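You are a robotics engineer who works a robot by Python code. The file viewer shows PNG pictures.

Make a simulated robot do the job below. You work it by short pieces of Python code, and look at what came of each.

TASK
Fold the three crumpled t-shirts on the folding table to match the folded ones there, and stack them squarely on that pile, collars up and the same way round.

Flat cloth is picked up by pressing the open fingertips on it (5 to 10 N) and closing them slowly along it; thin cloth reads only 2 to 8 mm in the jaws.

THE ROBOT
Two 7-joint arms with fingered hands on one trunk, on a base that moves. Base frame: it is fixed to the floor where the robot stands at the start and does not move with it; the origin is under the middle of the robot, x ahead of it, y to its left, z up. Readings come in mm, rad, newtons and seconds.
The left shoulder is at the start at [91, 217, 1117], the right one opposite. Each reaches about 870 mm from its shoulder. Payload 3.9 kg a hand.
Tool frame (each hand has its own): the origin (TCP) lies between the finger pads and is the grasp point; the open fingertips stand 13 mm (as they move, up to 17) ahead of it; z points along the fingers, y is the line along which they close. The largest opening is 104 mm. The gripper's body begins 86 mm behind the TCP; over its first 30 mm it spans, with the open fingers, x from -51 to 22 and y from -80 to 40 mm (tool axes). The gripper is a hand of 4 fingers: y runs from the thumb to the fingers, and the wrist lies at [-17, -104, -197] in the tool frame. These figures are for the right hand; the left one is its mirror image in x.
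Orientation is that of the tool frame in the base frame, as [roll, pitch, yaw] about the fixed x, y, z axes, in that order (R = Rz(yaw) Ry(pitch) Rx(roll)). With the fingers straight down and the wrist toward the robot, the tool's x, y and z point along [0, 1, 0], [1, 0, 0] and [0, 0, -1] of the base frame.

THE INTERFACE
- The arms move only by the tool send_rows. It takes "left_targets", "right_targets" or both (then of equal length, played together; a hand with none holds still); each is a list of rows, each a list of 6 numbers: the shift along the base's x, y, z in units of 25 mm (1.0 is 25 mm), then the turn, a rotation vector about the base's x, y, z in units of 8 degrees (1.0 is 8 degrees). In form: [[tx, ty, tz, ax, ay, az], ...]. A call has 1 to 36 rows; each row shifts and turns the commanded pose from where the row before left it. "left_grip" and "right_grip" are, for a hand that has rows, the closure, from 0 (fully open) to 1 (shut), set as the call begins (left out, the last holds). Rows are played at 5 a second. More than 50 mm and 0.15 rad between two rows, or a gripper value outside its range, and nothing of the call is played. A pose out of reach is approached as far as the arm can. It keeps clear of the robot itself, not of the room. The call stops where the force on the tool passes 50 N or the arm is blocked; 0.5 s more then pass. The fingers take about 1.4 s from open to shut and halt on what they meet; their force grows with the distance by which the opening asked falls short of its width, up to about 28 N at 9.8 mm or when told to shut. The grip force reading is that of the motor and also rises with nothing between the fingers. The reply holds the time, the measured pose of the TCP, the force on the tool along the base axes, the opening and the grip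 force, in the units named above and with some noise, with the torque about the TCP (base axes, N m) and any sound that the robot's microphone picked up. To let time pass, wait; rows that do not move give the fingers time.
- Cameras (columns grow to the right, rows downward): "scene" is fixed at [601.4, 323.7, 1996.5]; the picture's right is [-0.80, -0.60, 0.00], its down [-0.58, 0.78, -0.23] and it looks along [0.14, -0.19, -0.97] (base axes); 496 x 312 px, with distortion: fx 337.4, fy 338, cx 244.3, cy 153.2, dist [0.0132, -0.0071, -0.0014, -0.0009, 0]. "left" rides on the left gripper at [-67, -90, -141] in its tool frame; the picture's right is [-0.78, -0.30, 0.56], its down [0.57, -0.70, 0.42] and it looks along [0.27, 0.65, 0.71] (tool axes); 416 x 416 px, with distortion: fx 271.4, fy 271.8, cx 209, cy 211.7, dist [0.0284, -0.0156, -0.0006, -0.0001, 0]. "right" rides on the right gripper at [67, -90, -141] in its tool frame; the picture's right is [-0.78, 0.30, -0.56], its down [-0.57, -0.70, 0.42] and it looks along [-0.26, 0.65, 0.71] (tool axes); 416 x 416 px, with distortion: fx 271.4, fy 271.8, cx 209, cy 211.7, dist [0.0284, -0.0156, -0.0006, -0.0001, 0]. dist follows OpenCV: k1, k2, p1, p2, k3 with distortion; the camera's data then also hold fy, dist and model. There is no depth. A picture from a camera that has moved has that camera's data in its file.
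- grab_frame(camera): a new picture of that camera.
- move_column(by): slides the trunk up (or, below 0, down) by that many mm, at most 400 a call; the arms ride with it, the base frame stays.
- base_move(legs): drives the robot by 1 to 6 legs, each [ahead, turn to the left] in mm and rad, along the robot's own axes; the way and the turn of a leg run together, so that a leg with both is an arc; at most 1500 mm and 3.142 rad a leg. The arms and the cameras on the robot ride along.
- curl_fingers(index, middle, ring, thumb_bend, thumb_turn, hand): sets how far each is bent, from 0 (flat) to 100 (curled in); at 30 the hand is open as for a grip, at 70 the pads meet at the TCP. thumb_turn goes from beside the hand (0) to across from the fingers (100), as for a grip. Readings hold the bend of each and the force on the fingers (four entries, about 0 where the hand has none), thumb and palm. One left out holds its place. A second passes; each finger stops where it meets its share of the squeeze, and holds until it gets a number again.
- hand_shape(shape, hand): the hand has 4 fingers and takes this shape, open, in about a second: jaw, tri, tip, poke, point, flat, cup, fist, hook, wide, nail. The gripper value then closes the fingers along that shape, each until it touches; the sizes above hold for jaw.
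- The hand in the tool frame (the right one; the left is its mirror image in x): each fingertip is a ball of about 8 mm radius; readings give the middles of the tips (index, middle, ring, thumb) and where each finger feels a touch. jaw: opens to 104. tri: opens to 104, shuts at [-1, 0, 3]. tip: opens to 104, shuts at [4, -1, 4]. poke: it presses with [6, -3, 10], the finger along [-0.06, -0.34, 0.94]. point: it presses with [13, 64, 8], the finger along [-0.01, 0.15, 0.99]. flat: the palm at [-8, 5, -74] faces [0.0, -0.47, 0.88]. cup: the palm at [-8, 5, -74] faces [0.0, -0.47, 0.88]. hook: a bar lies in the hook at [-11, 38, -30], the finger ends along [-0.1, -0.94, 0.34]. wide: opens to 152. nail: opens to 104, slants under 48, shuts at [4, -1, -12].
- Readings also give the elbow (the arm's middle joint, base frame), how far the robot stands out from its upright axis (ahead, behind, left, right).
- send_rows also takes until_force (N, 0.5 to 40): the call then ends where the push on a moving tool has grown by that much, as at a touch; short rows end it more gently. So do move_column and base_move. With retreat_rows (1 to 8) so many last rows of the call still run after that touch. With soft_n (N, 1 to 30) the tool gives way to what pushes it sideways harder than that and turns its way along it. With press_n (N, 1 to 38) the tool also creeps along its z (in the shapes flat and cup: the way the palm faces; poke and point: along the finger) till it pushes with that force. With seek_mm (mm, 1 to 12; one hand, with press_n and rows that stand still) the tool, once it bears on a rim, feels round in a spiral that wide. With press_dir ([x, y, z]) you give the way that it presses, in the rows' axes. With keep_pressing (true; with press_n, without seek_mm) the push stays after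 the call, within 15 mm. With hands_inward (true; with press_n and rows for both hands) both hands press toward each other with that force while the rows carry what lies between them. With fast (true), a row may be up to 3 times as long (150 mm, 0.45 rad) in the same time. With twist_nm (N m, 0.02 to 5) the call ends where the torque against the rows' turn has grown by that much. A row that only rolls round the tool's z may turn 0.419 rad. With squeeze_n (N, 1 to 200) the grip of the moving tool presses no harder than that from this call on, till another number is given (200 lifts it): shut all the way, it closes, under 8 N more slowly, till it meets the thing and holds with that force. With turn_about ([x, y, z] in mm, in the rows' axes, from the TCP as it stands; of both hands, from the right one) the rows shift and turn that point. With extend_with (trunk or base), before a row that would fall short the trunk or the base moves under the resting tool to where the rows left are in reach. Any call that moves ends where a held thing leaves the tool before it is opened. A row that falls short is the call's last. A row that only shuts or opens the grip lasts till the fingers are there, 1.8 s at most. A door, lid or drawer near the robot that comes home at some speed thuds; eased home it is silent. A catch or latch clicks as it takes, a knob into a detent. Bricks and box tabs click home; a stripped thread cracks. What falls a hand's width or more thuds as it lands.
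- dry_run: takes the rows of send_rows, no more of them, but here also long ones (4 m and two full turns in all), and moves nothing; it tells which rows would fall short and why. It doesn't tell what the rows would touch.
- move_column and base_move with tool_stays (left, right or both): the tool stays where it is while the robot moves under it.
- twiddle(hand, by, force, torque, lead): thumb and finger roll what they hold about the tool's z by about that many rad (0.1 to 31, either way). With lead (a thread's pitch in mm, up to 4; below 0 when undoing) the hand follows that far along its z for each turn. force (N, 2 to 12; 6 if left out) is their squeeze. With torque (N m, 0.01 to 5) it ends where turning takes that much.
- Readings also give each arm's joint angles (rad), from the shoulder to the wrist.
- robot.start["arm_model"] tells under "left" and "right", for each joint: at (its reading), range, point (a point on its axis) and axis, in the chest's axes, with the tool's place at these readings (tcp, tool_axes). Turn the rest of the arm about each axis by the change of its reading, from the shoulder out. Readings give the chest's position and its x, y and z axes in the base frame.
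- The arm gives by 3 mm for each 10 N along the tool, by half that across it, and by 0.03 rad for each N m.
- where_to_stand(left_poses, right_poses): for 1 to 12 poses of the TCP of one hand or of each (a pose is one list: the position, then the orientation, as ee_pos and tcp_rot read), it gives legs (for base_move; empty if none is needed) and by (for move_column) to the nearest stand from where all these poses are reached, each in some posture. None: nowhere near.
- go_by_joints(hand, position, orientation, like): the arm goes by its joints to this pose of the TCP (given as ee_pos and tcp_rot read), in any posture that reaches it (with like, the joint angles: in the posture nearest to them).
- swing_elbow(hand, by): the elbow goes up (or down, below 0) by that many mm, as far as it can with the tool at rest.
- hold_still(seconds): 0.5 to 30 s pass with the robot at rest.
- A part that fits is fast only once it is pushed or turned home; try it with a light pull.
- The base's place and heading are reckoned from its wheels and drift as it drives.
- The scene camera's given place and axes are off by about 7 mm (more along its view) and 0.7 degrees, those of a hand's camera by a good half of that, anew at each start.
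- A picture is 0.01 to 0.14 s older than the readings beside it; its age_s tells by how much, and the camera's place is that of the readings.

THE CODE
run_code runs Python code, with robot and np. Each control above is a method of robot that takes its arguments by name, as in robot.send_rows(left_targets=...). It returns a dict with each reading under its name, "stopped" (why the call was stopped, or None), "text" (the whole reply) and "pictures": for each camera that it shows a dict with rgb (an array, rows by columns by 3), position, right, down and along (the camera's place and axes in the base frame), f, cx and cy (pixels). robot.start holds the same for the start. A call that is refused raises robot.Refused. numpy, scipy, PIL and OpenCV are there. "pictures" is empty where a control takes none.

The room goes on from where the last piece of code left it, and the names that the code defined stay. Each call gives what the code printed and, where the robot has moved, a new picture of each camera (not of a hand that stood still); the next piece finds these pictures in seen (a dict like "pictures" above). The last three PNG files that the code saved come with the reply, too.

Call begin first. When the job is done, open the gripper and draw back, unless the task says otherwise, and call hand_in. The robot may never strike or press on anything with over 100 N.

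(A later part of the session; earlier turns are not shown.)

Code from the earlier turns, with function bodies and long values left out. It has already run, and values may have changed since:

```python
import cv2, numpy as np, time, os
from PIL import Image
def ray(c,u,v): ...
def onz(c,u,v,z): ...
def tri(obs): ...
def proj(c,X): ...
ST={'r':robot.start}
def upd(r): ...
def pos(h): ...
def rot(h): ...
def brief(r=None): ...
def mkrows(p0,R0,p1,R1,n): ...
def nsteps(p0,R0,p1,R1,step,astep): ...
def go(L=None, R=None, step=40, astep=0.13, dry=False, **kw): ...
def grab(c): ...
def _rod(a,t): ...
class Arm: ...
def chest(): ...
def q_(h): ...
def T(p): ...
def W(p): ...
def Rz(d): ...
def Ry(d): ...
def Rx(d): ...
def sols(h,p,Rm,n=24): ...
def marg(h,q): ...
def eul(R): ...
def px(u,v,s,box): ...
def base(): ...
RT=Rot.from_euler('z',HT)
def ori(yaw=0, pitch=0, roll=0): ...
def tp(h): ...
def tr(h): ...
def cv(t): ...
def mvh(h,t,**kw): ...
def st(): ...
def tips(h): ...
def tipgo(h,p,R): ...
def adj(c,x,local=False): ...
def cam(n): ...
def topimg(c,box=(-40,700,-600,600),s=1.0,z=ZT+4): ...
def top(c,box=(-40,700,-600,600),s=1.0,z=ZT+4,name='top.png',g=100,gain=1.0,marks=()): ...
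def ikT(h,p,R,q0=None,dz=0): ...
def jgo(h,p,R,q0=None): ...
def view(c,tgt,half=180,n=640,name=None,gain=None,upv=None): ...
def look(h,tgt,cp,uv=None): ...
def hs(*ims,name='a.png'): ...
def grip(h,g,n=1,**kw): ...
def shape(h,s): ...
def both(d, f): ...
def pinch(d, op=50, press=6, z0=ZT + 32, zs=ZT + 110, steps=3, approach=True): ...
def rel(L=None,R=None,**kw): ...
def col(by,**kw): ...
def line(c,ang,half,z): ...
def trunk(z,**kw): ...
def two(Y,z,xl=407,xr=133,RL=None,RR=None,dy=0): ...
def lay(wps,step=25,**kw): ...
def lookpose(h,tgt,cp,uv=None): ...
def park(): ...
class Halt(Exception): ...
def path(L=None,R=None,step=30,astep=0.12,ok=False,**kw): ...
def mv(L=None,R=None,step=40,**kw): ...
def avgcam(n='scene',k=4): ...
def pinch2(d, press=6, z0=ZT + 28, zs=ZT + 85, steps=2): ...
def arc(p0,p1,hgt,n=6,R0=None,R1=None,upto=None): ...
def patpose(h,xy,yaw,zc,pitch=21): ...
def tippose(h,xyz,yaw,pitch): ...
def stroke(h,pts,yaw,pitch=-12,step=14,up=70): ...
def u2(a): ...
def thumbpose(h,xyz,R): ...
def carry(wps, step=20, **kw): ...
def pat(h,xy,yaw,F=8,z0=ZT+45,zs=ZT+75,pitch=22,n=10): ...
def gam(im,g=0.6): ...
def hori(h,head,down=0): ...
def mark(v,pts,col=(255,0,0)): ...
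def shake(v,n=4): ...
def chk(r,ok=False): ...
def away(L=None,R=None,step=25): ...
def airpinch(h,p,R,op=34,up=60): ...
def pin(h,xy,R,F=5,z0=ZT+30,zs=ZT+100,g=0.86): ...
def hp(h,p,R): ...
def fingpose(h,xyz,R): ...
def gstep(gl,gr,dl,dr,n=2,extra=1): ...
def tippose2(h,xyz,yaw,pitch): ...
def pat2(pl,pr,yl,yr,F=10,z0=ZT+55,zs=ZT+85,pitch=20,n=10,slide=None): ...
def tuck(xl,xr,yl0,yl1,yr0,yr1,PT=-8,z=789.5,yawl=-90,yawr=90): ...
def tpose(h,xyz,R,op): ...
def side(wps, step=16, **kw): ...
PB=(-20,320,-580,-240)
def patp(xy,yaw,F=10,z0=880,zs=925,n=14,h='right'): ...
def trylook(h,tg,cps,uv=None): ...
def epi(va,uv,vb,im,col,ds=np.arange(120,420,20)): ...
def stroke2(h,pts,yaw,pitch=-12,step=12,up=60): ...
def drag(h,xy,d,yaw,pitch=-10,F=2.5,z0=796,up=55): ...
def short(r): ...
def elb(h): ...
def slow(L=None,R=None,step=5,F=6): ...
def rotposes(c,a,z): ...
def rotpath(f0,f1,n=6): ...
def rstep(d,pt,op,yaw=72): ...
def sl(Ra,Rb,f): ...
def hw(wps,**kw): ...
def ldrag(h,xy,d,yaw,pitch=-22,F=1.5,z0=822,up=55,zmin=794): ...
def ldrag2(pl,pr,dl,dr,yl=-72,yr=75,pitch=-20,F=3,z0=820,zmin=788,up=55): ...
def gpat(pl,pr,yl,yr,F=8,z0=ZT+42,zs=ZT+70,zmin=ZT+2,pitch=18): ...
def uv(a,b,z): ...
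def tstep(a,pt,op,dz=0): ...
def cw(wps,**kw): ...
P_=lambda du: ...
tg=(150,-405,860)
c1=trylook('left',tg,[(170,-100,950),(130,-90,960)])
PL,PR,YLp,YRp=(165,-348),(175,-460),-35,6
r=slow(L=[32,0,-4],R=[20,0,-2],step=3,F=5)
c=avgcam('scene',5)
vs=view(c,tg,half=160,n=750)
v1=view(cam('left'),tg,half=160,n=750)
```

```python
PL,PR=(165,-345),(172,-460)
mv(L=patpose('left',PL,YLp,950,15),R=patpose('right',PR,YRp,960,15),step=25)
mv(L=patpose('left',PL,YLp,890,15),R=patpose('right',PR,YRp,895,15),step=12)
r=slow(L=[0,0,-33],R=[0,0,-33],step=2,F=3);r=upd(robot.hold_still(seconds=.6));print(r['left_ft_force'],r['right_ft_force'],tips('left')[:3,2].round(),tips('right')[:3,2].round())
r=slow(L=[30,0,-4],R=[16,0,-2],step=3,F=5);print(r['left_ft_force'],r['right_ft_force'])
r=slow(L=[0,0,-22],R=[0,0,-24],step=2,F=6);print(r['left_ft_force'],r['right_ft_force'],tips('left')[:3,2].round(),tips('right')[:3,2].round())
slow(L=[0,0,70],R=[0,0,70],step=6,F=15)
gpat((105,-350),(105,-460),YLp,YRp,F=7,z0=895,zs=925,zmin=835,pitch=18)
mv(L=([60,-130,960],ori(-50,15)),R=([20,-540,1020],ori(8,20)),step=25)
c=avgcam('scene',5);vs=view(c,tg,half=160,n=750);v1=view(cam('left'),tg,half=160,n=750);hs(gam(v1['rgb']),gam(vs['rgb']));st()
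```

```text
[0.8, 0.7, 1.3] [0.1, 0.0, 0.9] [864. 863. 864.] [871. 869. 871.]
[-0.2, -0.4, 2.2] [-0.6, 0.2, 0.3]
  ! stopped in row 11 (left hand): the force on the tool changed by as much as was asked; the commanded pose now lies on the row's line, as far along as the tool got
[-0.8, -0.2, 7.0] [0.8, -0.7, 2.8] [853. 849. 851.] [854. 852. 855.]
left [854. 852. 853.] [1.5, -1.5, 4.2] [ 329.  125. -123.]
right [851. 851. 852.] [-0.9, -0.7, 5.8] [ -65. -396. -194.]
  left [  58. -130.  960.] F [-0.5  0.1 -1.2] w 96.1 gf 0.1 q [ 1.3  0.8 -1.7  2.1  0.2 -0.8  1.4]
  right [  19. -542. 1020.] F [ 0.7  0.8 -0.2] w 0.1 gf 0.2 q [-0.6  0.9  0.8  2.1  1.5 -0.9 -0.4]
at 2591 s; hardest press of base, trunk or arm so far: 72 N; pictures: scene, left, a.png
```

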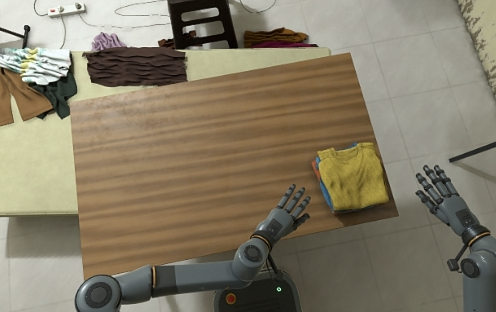

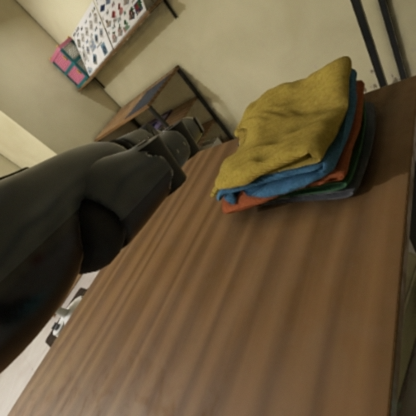

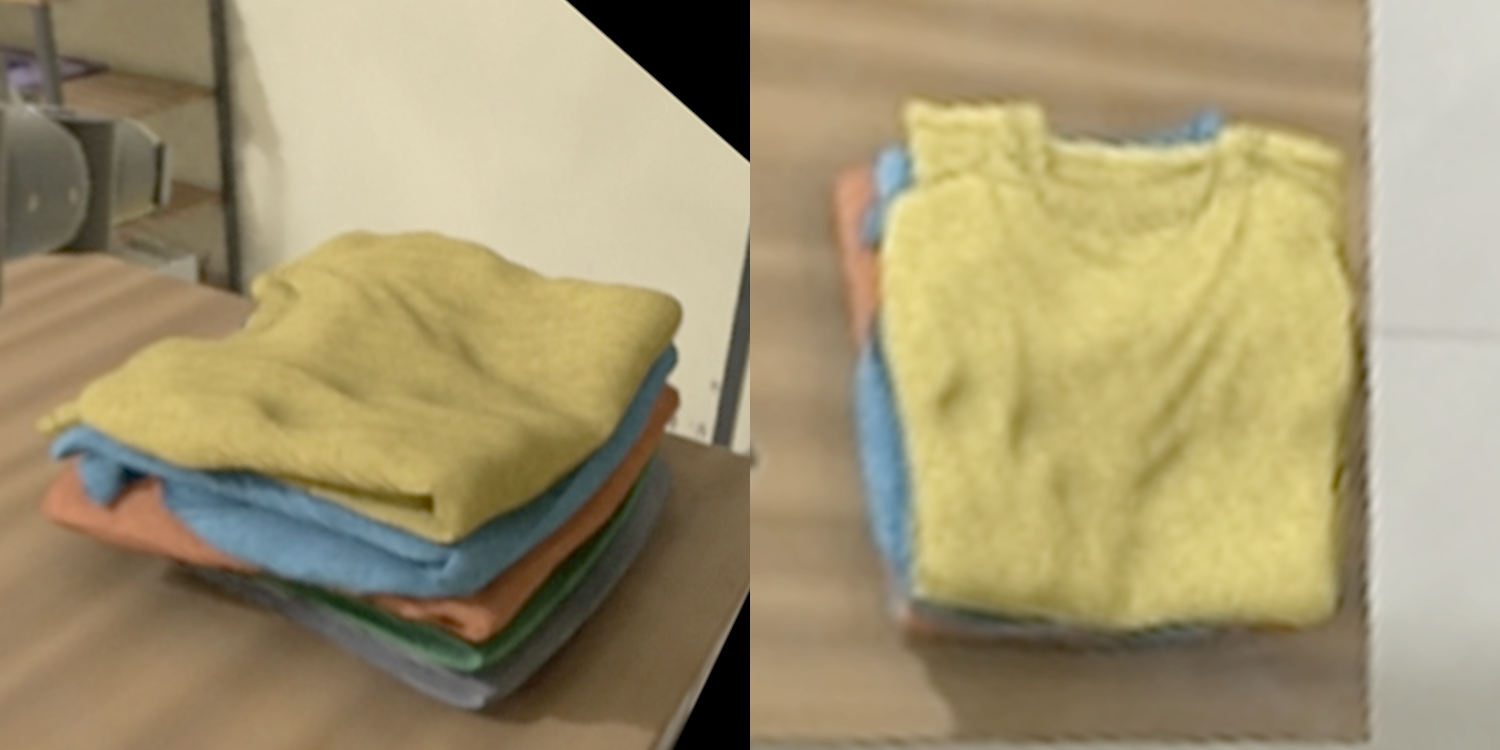

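```python
import inspect
print(st())
print(PB)
```

```text
left [  58. -130.  960.] F [-0.5  0.1 -1.2] w 96.1 gf 0.1 q [ 1.3  0.8 -1.7  2.1  0.2 -0.8  1.4]
  right [  19. -542. 1020.] F [ 0.7  0.8 -0.2] w 0.1 gf 0.2 q [-0.6  0.9  0.8  2.1  1.5 -0.9 -0.4]
None
(-20, 320, -580, -240)
at 2591 s; hardest press of base, trunk or arm so far: 72 N; pictures: none, as the robot has not moved
```

```python
c=avgcam('scene')
Image.fromarray(c['rgb']).resize((992,624),Image.BICUBIC).save('scene.png')
top(c,box=PB,s=2.2,z=850,name='top.png',g=50)
cl=cam('left');cr=cam('right')
Image.fromarray(np.hstack([cl['rgb'],cr['rgb']])).resize((1400,700),Image.BICUBIC).save('hands.png')
```

```text
at 2591 s; hardest press of base, trunk or arm so far: 72 N; pictures: scene.png, top.png, hands.png
```

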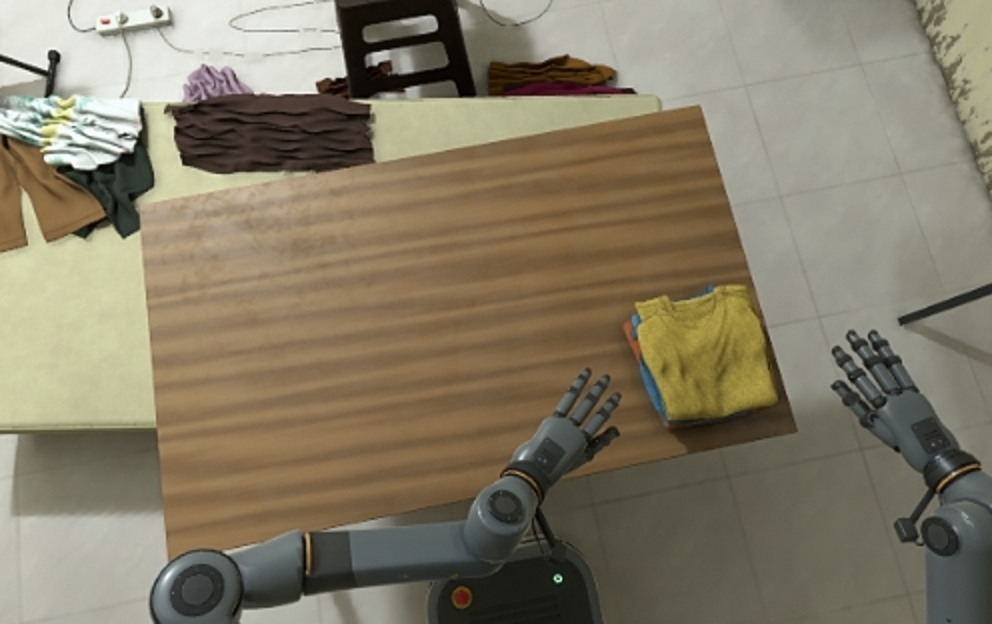

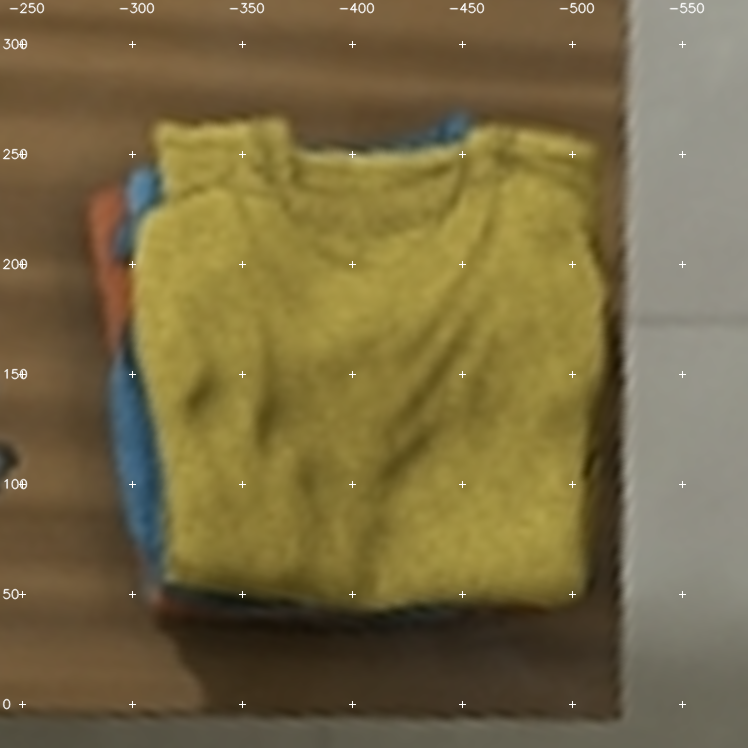

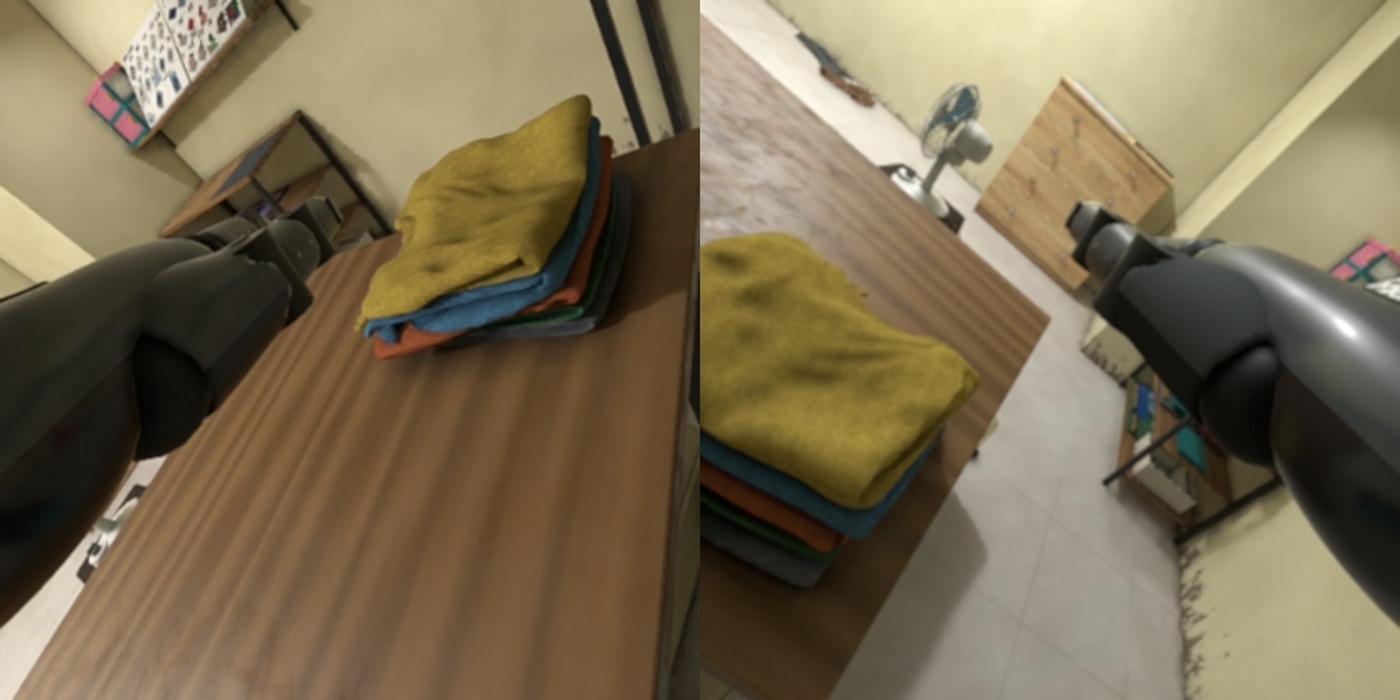

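```python
cl=avgcam('left');cr=avgcam('right')
view(cl,(150,-370,830),half=170,n=800,name='l.png')
view(cr,(100,-430,830),half=170,n=800,name='r.png')
print(tips('left').round(), elb('left').round())
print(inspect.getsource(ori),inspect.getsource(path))
```

```text
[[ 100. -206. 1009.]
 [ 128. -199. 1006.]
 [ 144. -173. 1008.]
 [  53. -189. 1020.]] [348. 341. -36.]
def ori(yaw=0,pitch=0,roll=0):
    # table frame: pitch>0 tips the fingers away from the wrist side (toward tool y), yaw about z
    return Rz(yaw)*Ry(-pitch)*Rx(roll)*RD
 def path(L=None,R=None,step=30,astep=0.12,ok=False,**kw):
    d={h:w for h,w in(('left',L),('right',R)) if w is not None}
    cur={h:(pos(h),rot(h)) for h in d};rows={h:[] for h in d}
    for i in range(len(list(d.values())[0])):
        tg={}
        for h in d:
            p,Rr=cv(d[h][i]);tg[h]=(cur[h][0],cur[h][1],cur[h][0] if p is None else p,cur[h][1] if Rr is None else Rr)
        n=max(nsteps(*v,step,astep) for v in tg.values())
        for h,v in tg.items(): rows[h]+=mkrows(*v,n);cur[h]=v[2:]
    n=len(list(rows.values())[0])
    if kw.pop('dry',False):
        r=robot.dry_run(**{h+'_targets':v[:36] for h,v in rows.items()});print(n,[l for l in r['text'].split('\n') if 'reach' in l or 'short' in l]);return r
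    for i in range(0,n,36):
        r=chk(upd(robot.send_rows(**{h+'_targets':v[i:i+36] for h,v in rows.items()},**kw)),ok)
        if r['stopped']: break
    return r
at 2591 s; hardest press of base, trunk or arm so far: 72 N; pictures: l.png, r.png
```

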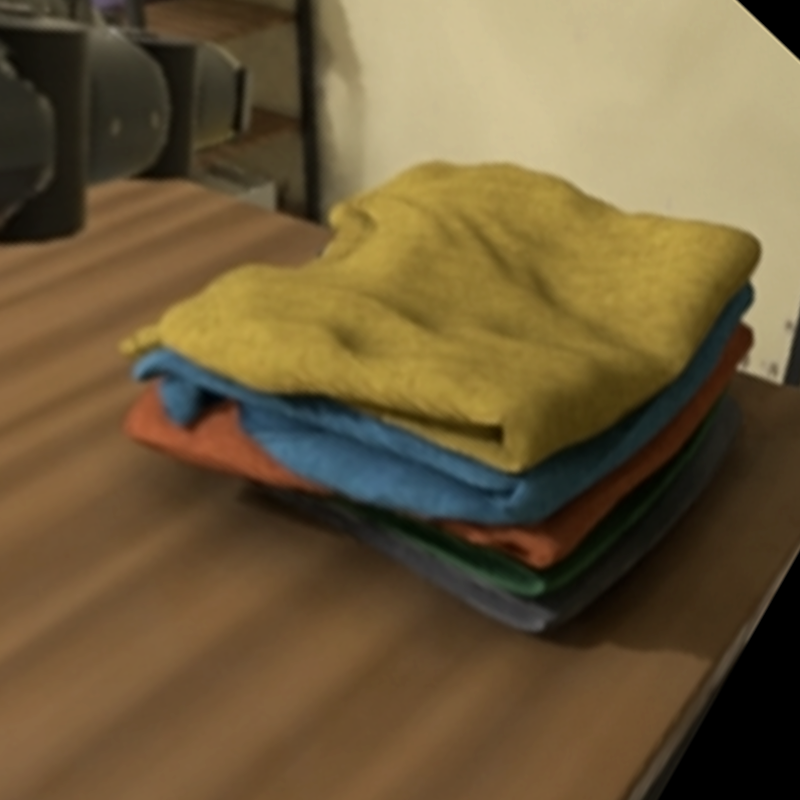

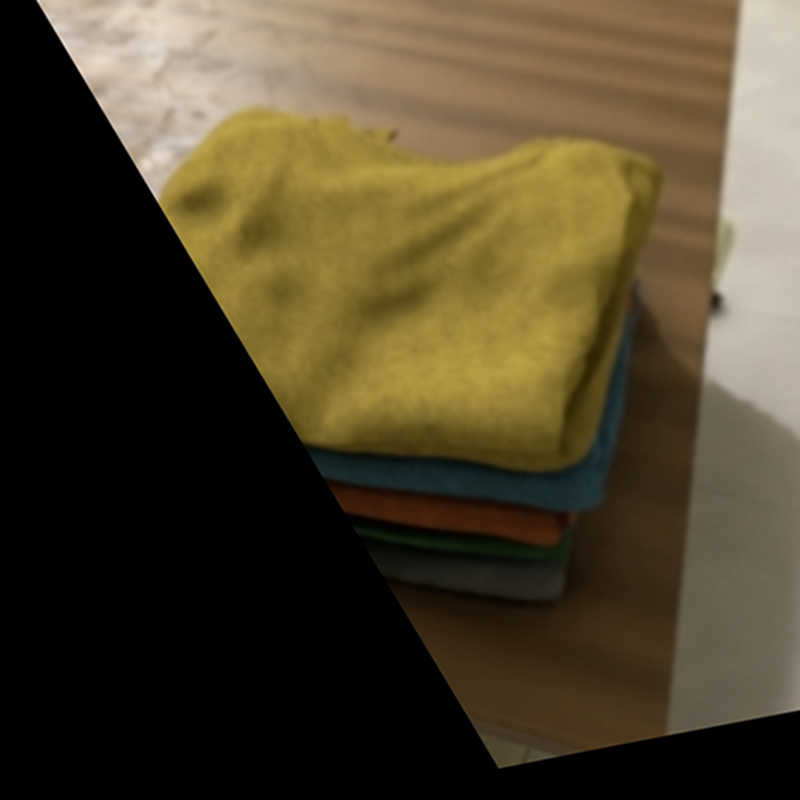

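```python
P1=tippose2('left',(208,-255,900),-75,-5)
P2=tippose2('left',(208,-262,820),-75,-5)
P3=tippose2('left',(208,-303,820),-75,-5)
print(P1[0].round(),P2[0].round(),P3[0].round())
path(L=[P1,P2,P3],dry=True)
R=P2[1]
print((P2[0]+R.apply(np.array(ST['r']['left_fingertips']))).round())
print('wrist',(P2[0]+R.apply([17,-104,-197])).round(),'cam',(P2[0]+R.apply([-67,-90,-141])).round())
```

```text
[ 170. -154.  890.] [ 170. -161.  810.] [ 170. -202.  810.]
10 ['every row is in reach']
[[ 179. -259.  827.]
 [ 208. -262.  820.]
 [ 234. -246.  825.]
 [ 146. -230.  852.]]
wrist [ 164.  -73. 1015.] cam [  85. -104.  958.]
at 2591 s; hardest press of base, trunk or arm so far: 72 N; pictures: scene
```

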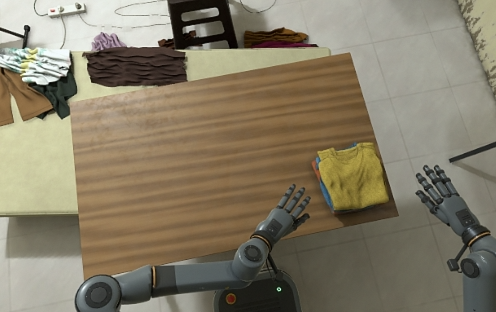

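```python
P1=tippose2('left',(214,-250,910),-85,-5)
P2=tippose2('left',(214,-262,820),-85,-5)
P3=tippose2('left',(214,-303,820),-85,-5)
path(L=[P1,P2,P3],dry=True)
mv(L=P1);mv(L=P2,step=15)
print(st(),tips('left').round(),elb('left').round())
cl=avgcam('left');view(cl,(170,-320,825),half=130,n=800,name='l.png')
top(avgcam('scene'),box=(-20,320,-560,-180),s=2.0,z=820,name='top.png',g=50)
```

```text
12 ['every row is in reach']
  left [ 193. -156.  811.] F [ 0.3 -0.2 -0.3] w 96.1 gf 0.0 q [ 1.5  0.  -2.3  0.6  0.   0.6  1.7]
  right [  20. -541. 1019.] F [ 0.3 -0.6  0.3] w 0.1 gf 0.1 q [-0.6  0.9  0.8  2.1  1.5 -0.9 -0.4]
None [[ 186. -254.  828.]
 [ 213. -262.  821.]
 [ 241. -251.  826.]
 [ 158. -220.  853.]] [360. 144. -50.]
at 2595 s; hardest press of base, trunk or arm so far: 72 N; pictures: scene, left, l.png, top.png
```

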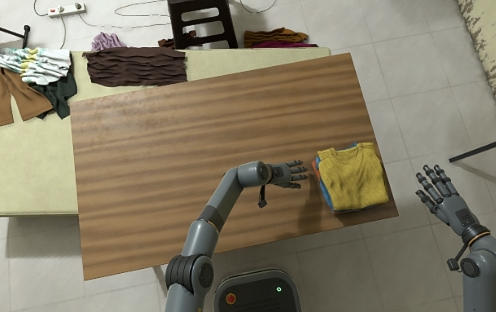

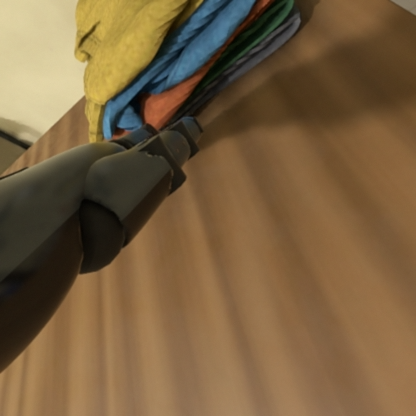

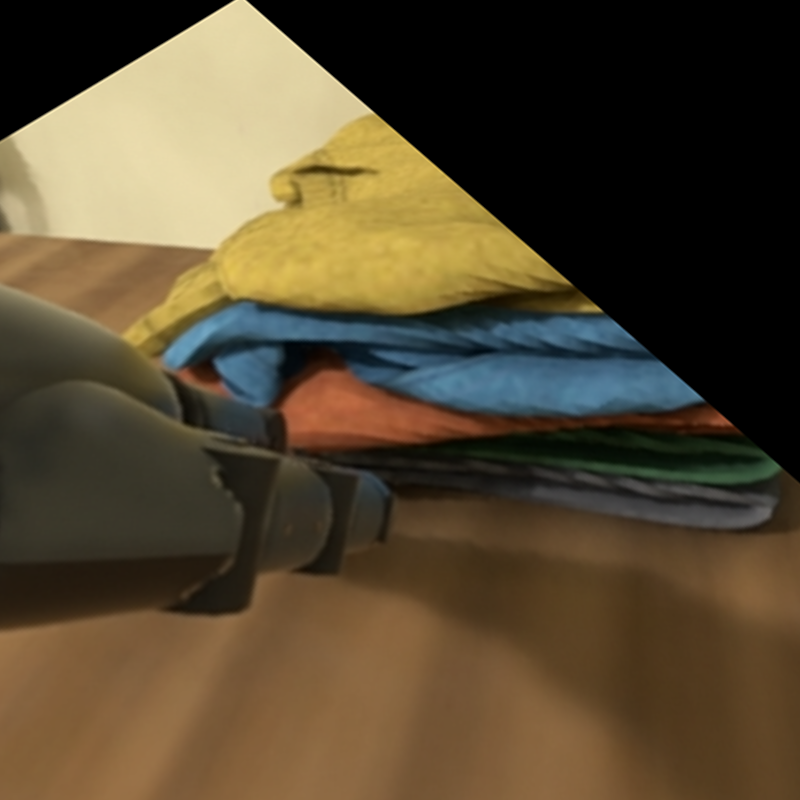

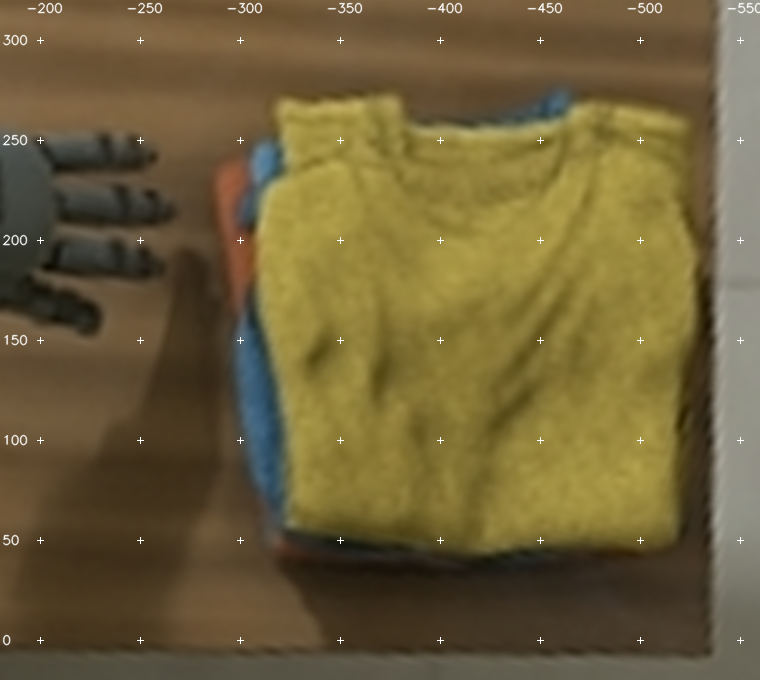

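```python
slow(L=np.array([0,0,-5.]),step=3,F=4)
r=slow(L=np.array([0,-38.,0]),step=3,F=4)
print(r['stopped']);st();print(tips('left').round())
cl=avgcam('left');view(cl,(190,-320,825),half=130,n=800,name='l.png')
top(avgcam('scene'),box=(-20,320,-560,-180),s=2.0,z=820,name='top.png',g=50)
```

```text
! left hand out of reach, approached as far as the arm can: row 12 (row 12: joint 3 at its end (1 is at the shoulder); short by 4.0 mm and 0.0 rad)
None
  left [ 193. -188.  807.] F [ 0.   0.3 -0.5] w 96.1 gf 0.1 q [ 1.3 -0.2 -2.5  0.2  0.1  0.8  1.8]
  right [  20. -541. 1018.] F [-0.6  0.3  0.3] w 0.1 gf 0.1 q [-0.6  0.9  0.8  2.1  1.5 -0.9 -0.4]
[[ 186. -286.  824.]
 [ 213. -294.  817.]
 [ 241. -283.  822.]
 [ 158. -251.  849.]]
at 2598 s; hardest press of base, trunk or arm so far: 72 N; pictures: scene, left, l.png, top.png
```

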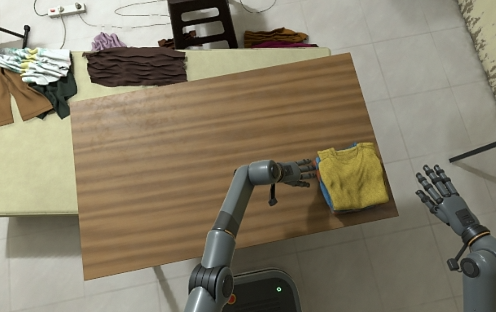

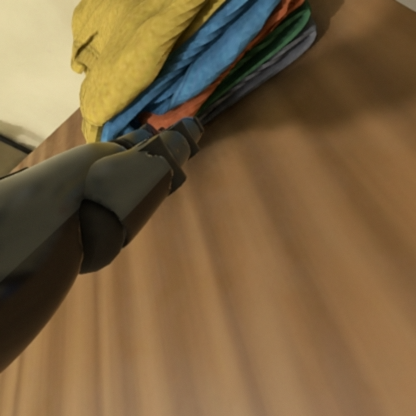

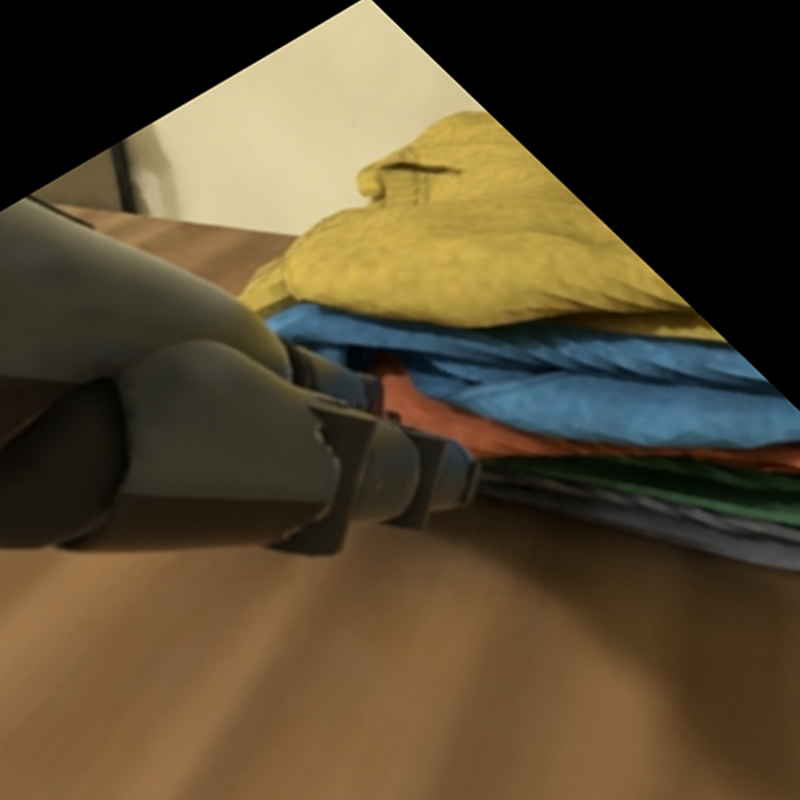

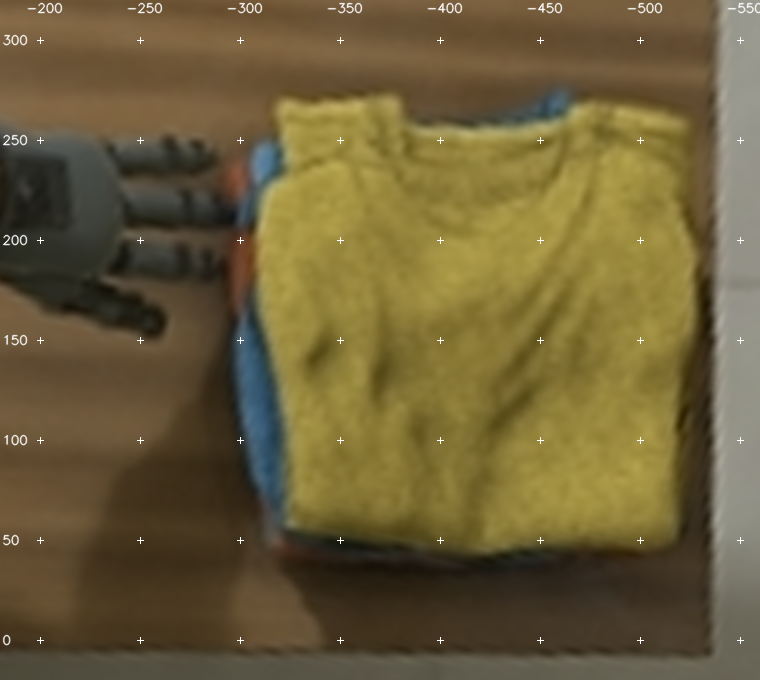

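```python
slow(L=np.array([0,40.,0]),step=5,F=6)
mv(L=tippose2('left',(214,-250,860),-80,-5),step=15)
trunk(1150,tool_stays='both')
st();print(elb('left').round(),elb('right').round())
top(avgcam('scene'),box=(-20,320,-560,-180),s=2.0,z=820,name='top.png',g=50)
```

```text
  left [ 185. -144.  852.] F [ 0.1  0.1 -0.1] w 96.1 gf 0.1 q [ 1.8  0.3 -2.1  1.1 -0.3  0.6  2.1]
  right [  17. -541. 1020.] F [0.2 0.5 0.3] w 0.1 gf 0.1 q [-0.6  1.   0.9  2.1  1.5 -1.  -0.2]
[379. 194.  54.] [ -48. -468. -109.]
at 2603 s; hardest press of base, trunk or arm so far: 72 N; pictures: scene, left, top.png
```

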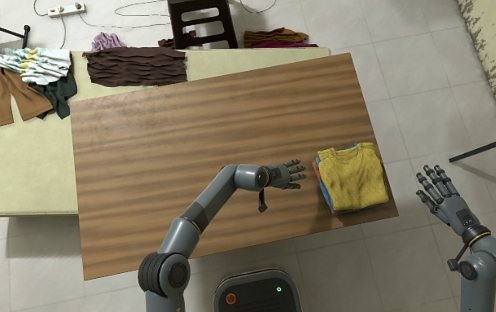

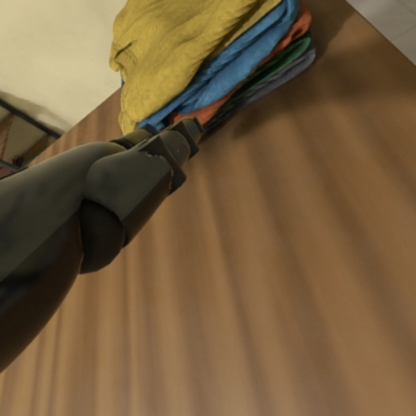

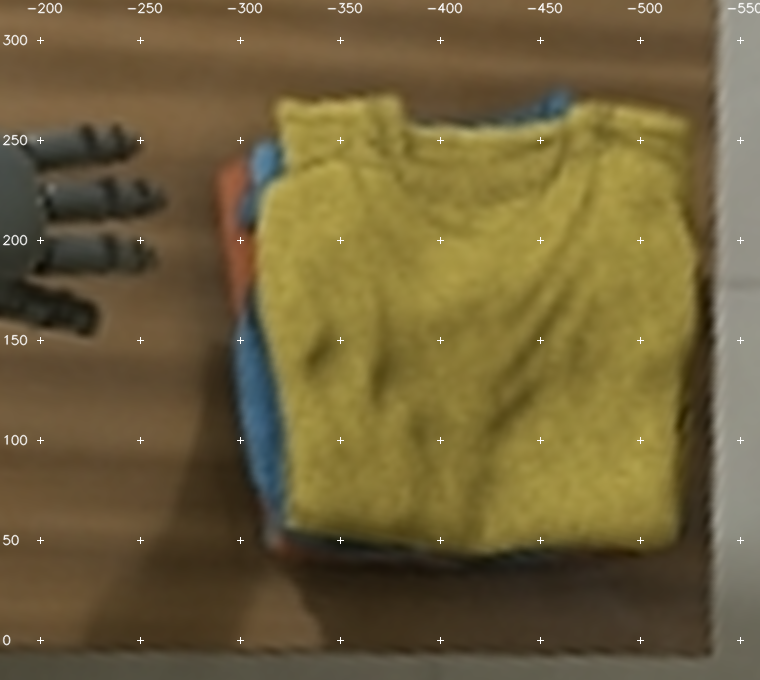

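```python
P2=tippose2('left',(214,-265,814),-80,-5)
P3=tippose2('left',(214,-312,814),-80,-5)
path(L=[P2,P3],dry=True)
mv(L=P2,step=12)
r=slow(L=np.array([0,-47.,0]),step=3,F=4)
print(r['stopped']);st();print(tips('left').round())
t1=top(avgcam('scene'),box=(-20,320,-560,-180),s=2.0,z=820,name=None,g=50)
cl=avgcam('left');v1=view(cl,(190,-320,825),half=130,n=680)['rgb']
slow(L=np.array([0,55.,0]),step=5,F=6)
t2=top(avgcam('scene'),box=(-20,320,-560,-180),s=2.0,z=820,name=None,g=50)
cl=avgcam('left');v2=view(cl,(190,-320,825),half=130,n=680)['rgb']
Image.fromarray(np.hstack([t1,t2])).save('top.png');Image.fromarray(np.hstack([v1,v2])).save('l.png')
```

```text
4 ['every row is in reach']
None
  left [ 185. -209.  802.] F [ 1.3  0.  -1.3] w 96.1 gf 0.1 q [ 1.6  0.  -2.2  0.7 -0.2  0.6  2.1]
  right [  19. -541. 1019.] F [ 0.   0.3 -0.3] w 0.1 gf 0.0 q [-0.6  1.   0.9  2.1  1.5 -1.  -0.2]
[[ 187. -307.  818.]
 [ 215. -313.  811.]
 [ 242. -300.  816.]
 [ 156. -276.  844.]]
at 2611 s; hardest press of base, trunk or arm so far: 72 N; pictures: scene, left, top.png, l.png
```

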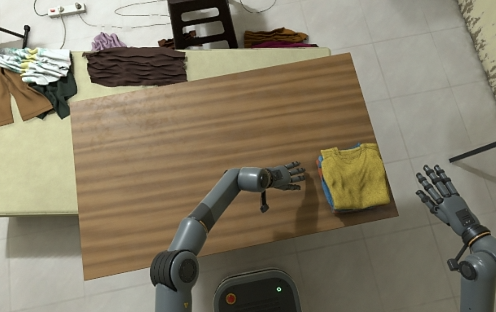

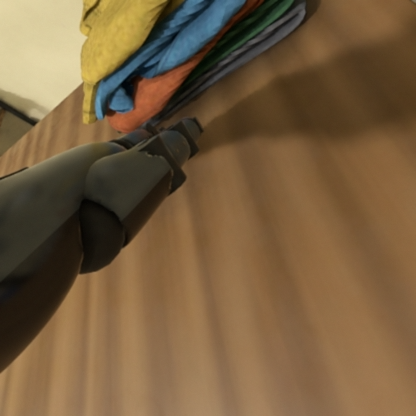

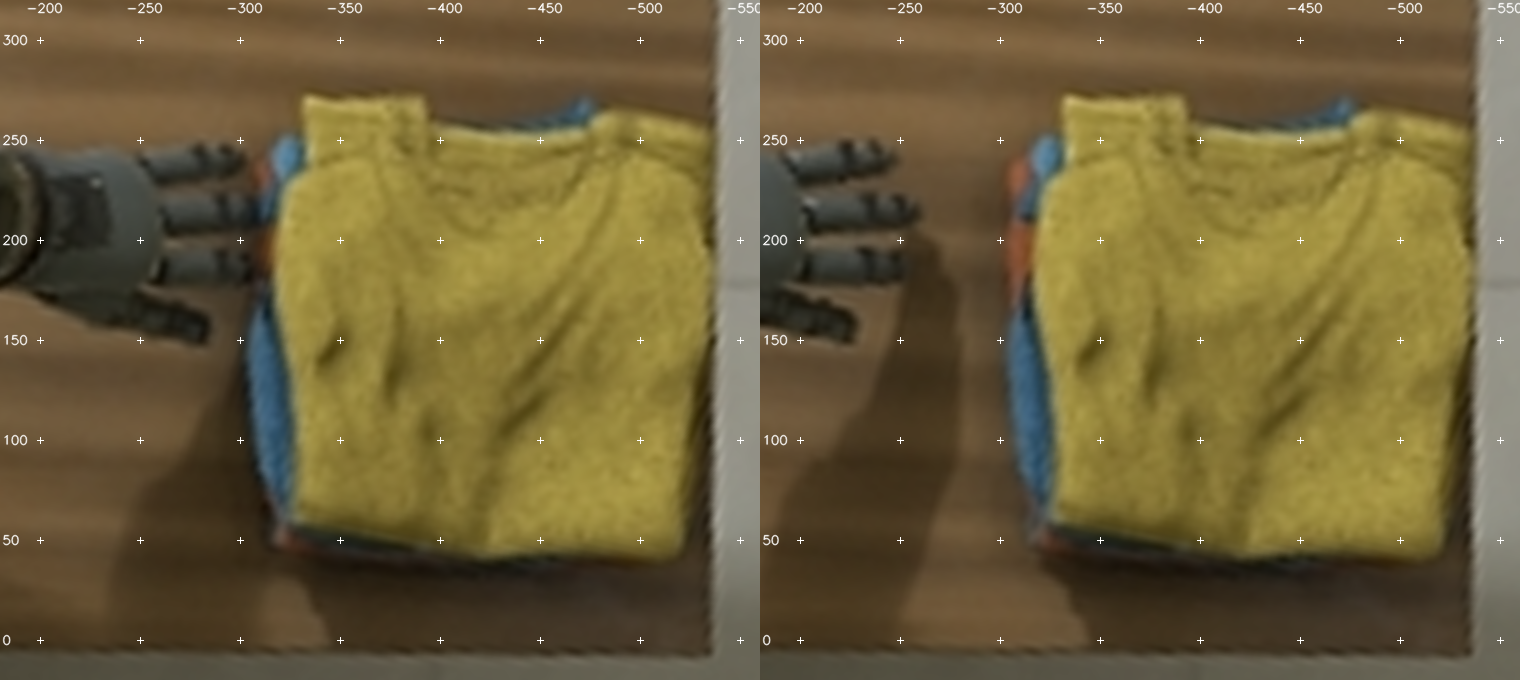

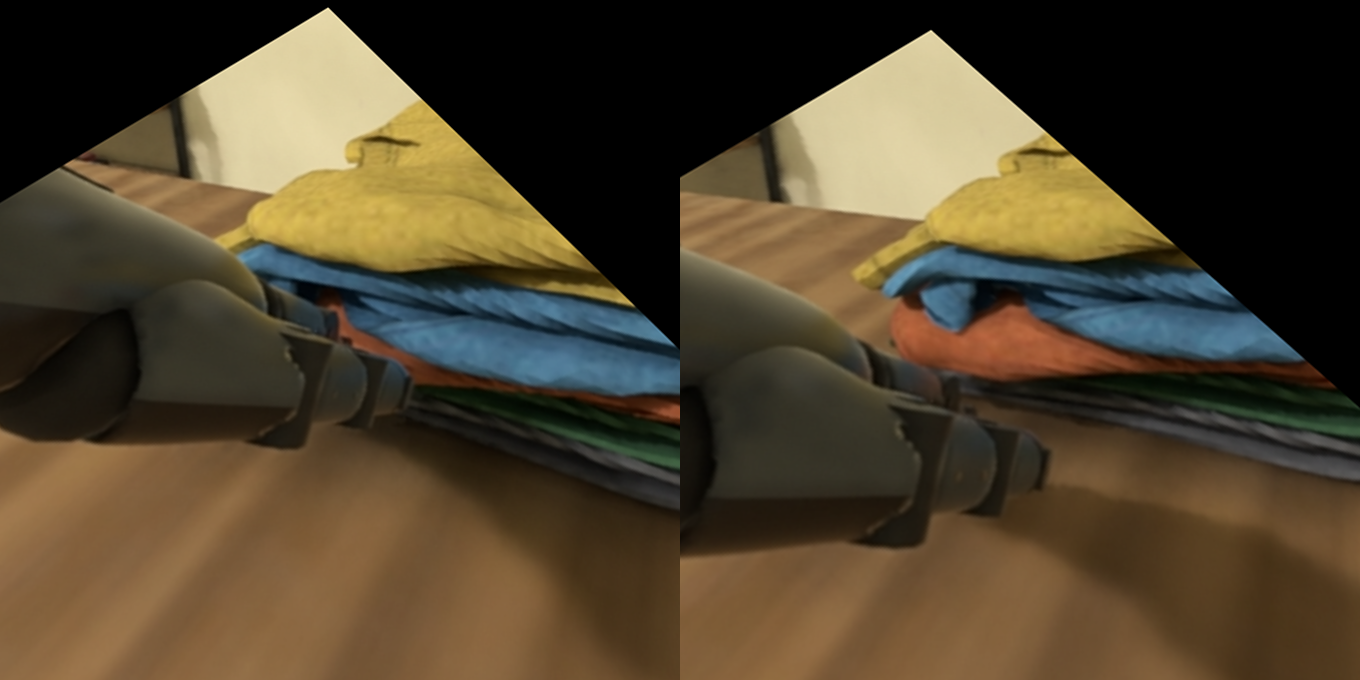

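```python
mv(L=tippose2('left',(190,-190,960),-60,10),step=25)
cl=avgcam('left');cr=avgcam('right')
v1=view(cl,(150,-380,825),half=170,n=700)['rgb'];v2=view(cr,(130,-460,825),half=170,n=700)['rgb']
Image.fromarray(np.hstack([v1,v2])).save('l.png')
top(avgcam('scene'),box=PB,s=2.2,z=860,name='top.png',g=50)
st()
```

```text
  left [ 127. -108.  923.] F [ 0.9  0.3 -1. ] w 96.1 gf 0.2 q [ 2.   0.7 -2.2  1.8 -0.3 -0.1  2.4]
  right [  19. -542. 1018.] F [-0.2 -0.4 -0.4] w 0.1 gf 0.0 q [-0.6  1.   0.9  2.1  1.5 -1.  -0.2]
at 2613 s; hardest press of base, trunk or arm so far: 72 N; pictures: scene, left, l.png, top.png
```

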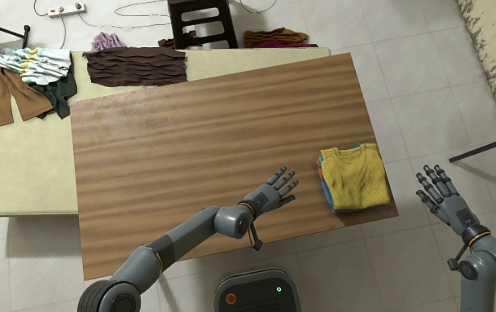

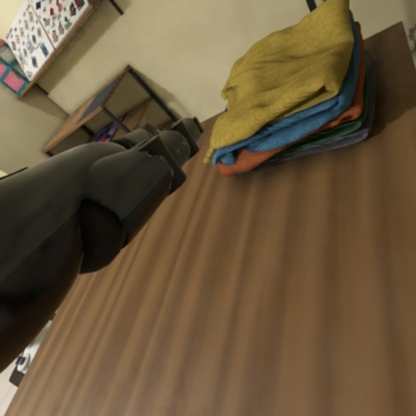

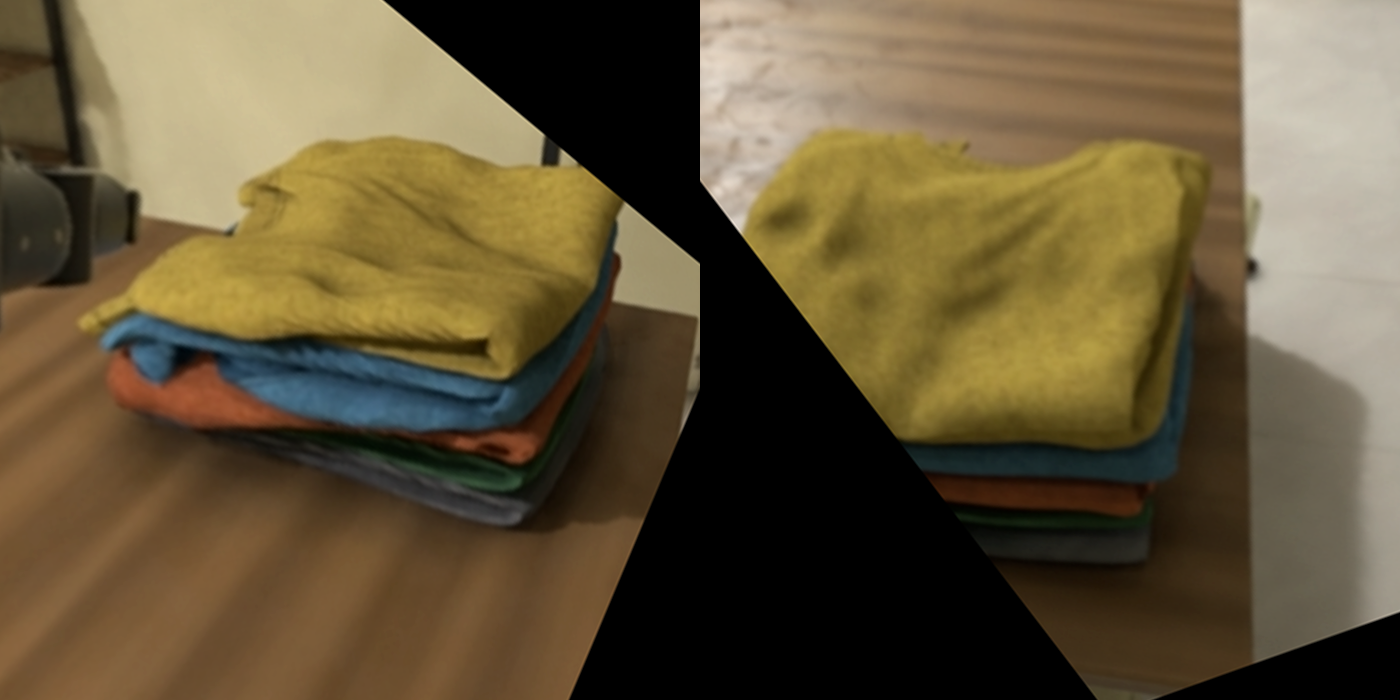

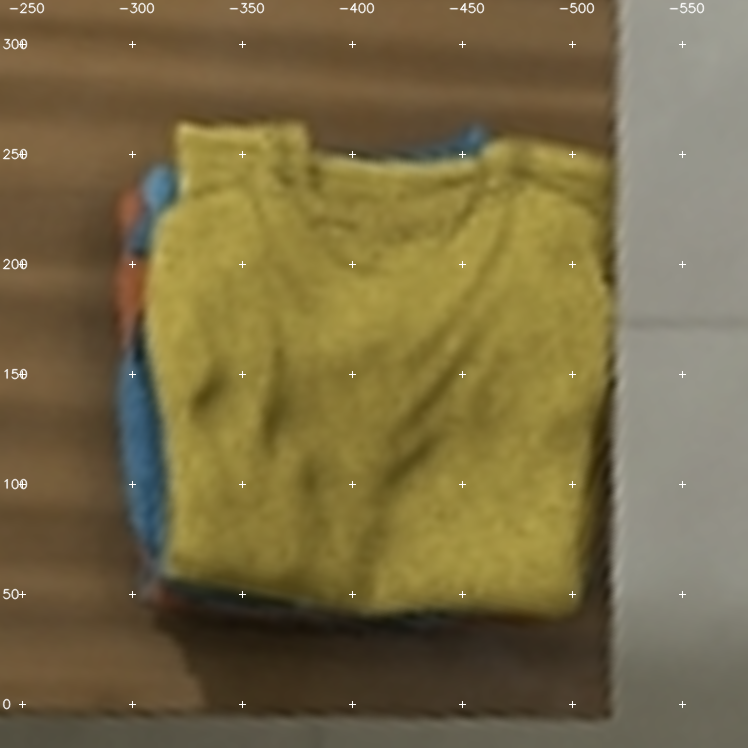

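```python
trunk(1230,tool_stays='both')
shape('right','jaw');grip('right',0)
c=trylook('right',(150,-440,830),[(150,-760,1000),(100,-740,1000),(50,-720,1000),(0,-700,1020)])
st()
if c is not None:
    c=avgcam('right');view(c,(150,-440,830),half=170,n=800,name='r.png')
```

```text
no (150, -760, 1000) 136
no (100, -740, 1000) 75
cam at (50, -720, 1000)
  left [ 128. -106.  921.] F [0.6 0.2 0. ] w 96.1 gf 0.1 q [ 1.8  0.7 -2.2  1.7 -0.4 -0.1  2.4]
  right [  43. -545.  961.] F [ 0.1 -1.   0.4] w 98.4 gf 0.2 q [ 0.2  1.3 -0.2  0.9  2.5 -1.8  1.7]
at 2619 s; hardest press of base, trunk or arm so far: 72 N; pictures: scene, right, r.png
```

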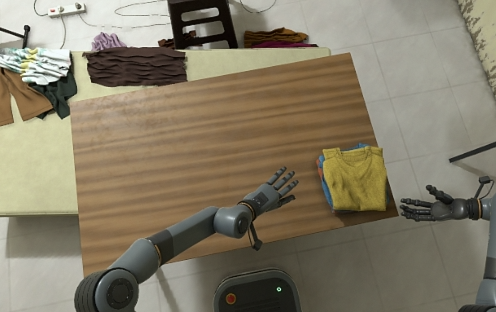

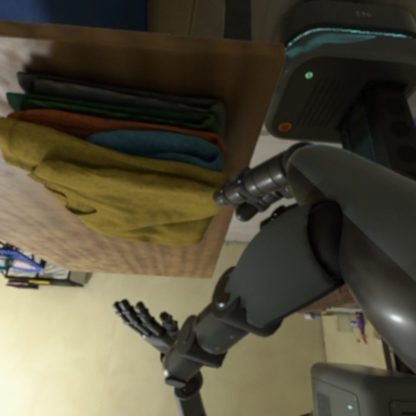

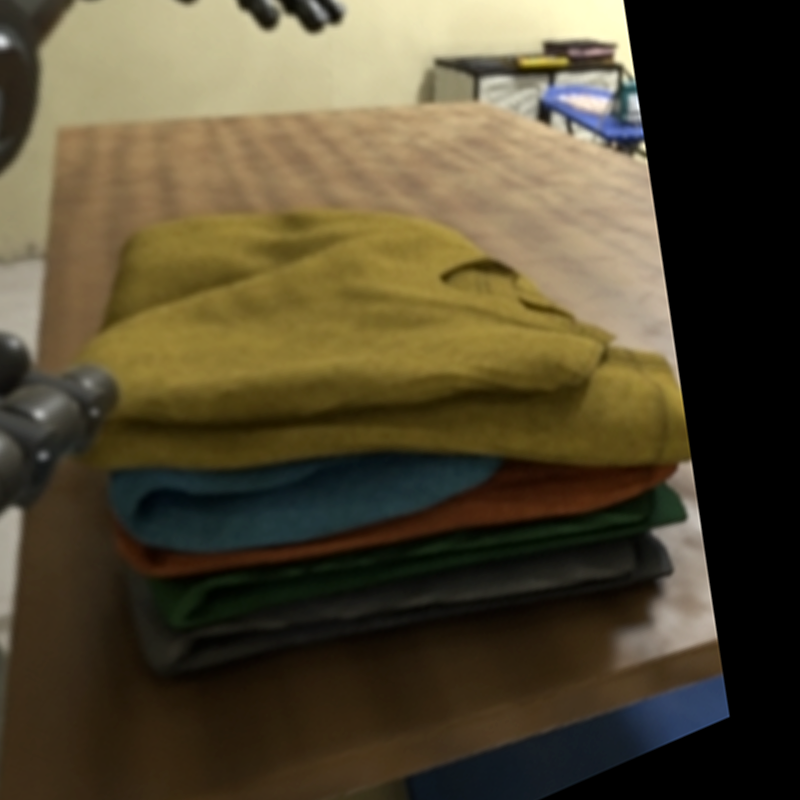

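```python
vr=view(c,(150,-440,830),half=170,n=800)
def onz(v,u,w,z):
    d=v['along']+(u-v['cx'])/v['f']*v['right']+(w-v['cy'])/v['f']*v['down']
    o=v['position'];t=(z-o[2])/d[2];p=o+t*d
    return RT.inv().apply(p-W((0,0,0)))
for nm,u,w,z in (('grey near R',160,675,782),('grey far R',672,574,782),('green near R',182,628,798),('green far R',686,517,798)):
    print(nm,onz(vr,u,w,z).round())
print('cam',RT.inv().apply(vr['position']-W((0,0,0))).round())
sc=avgcam('scene',6);vs=view(sc,(150,-410,850),half=170,n=800,name='s.png')
```

```text
grey near R [  38. -512.  782.]
grey far R [ 233. -528.  782.]
green near R [  48. -510.  798.]
green far R [ 246. -515.  798.]
cam [  51. -721.  999.]
at 2619 s; hardest press of base, trunk or arm so far: 72 N; pictures: s.png
```

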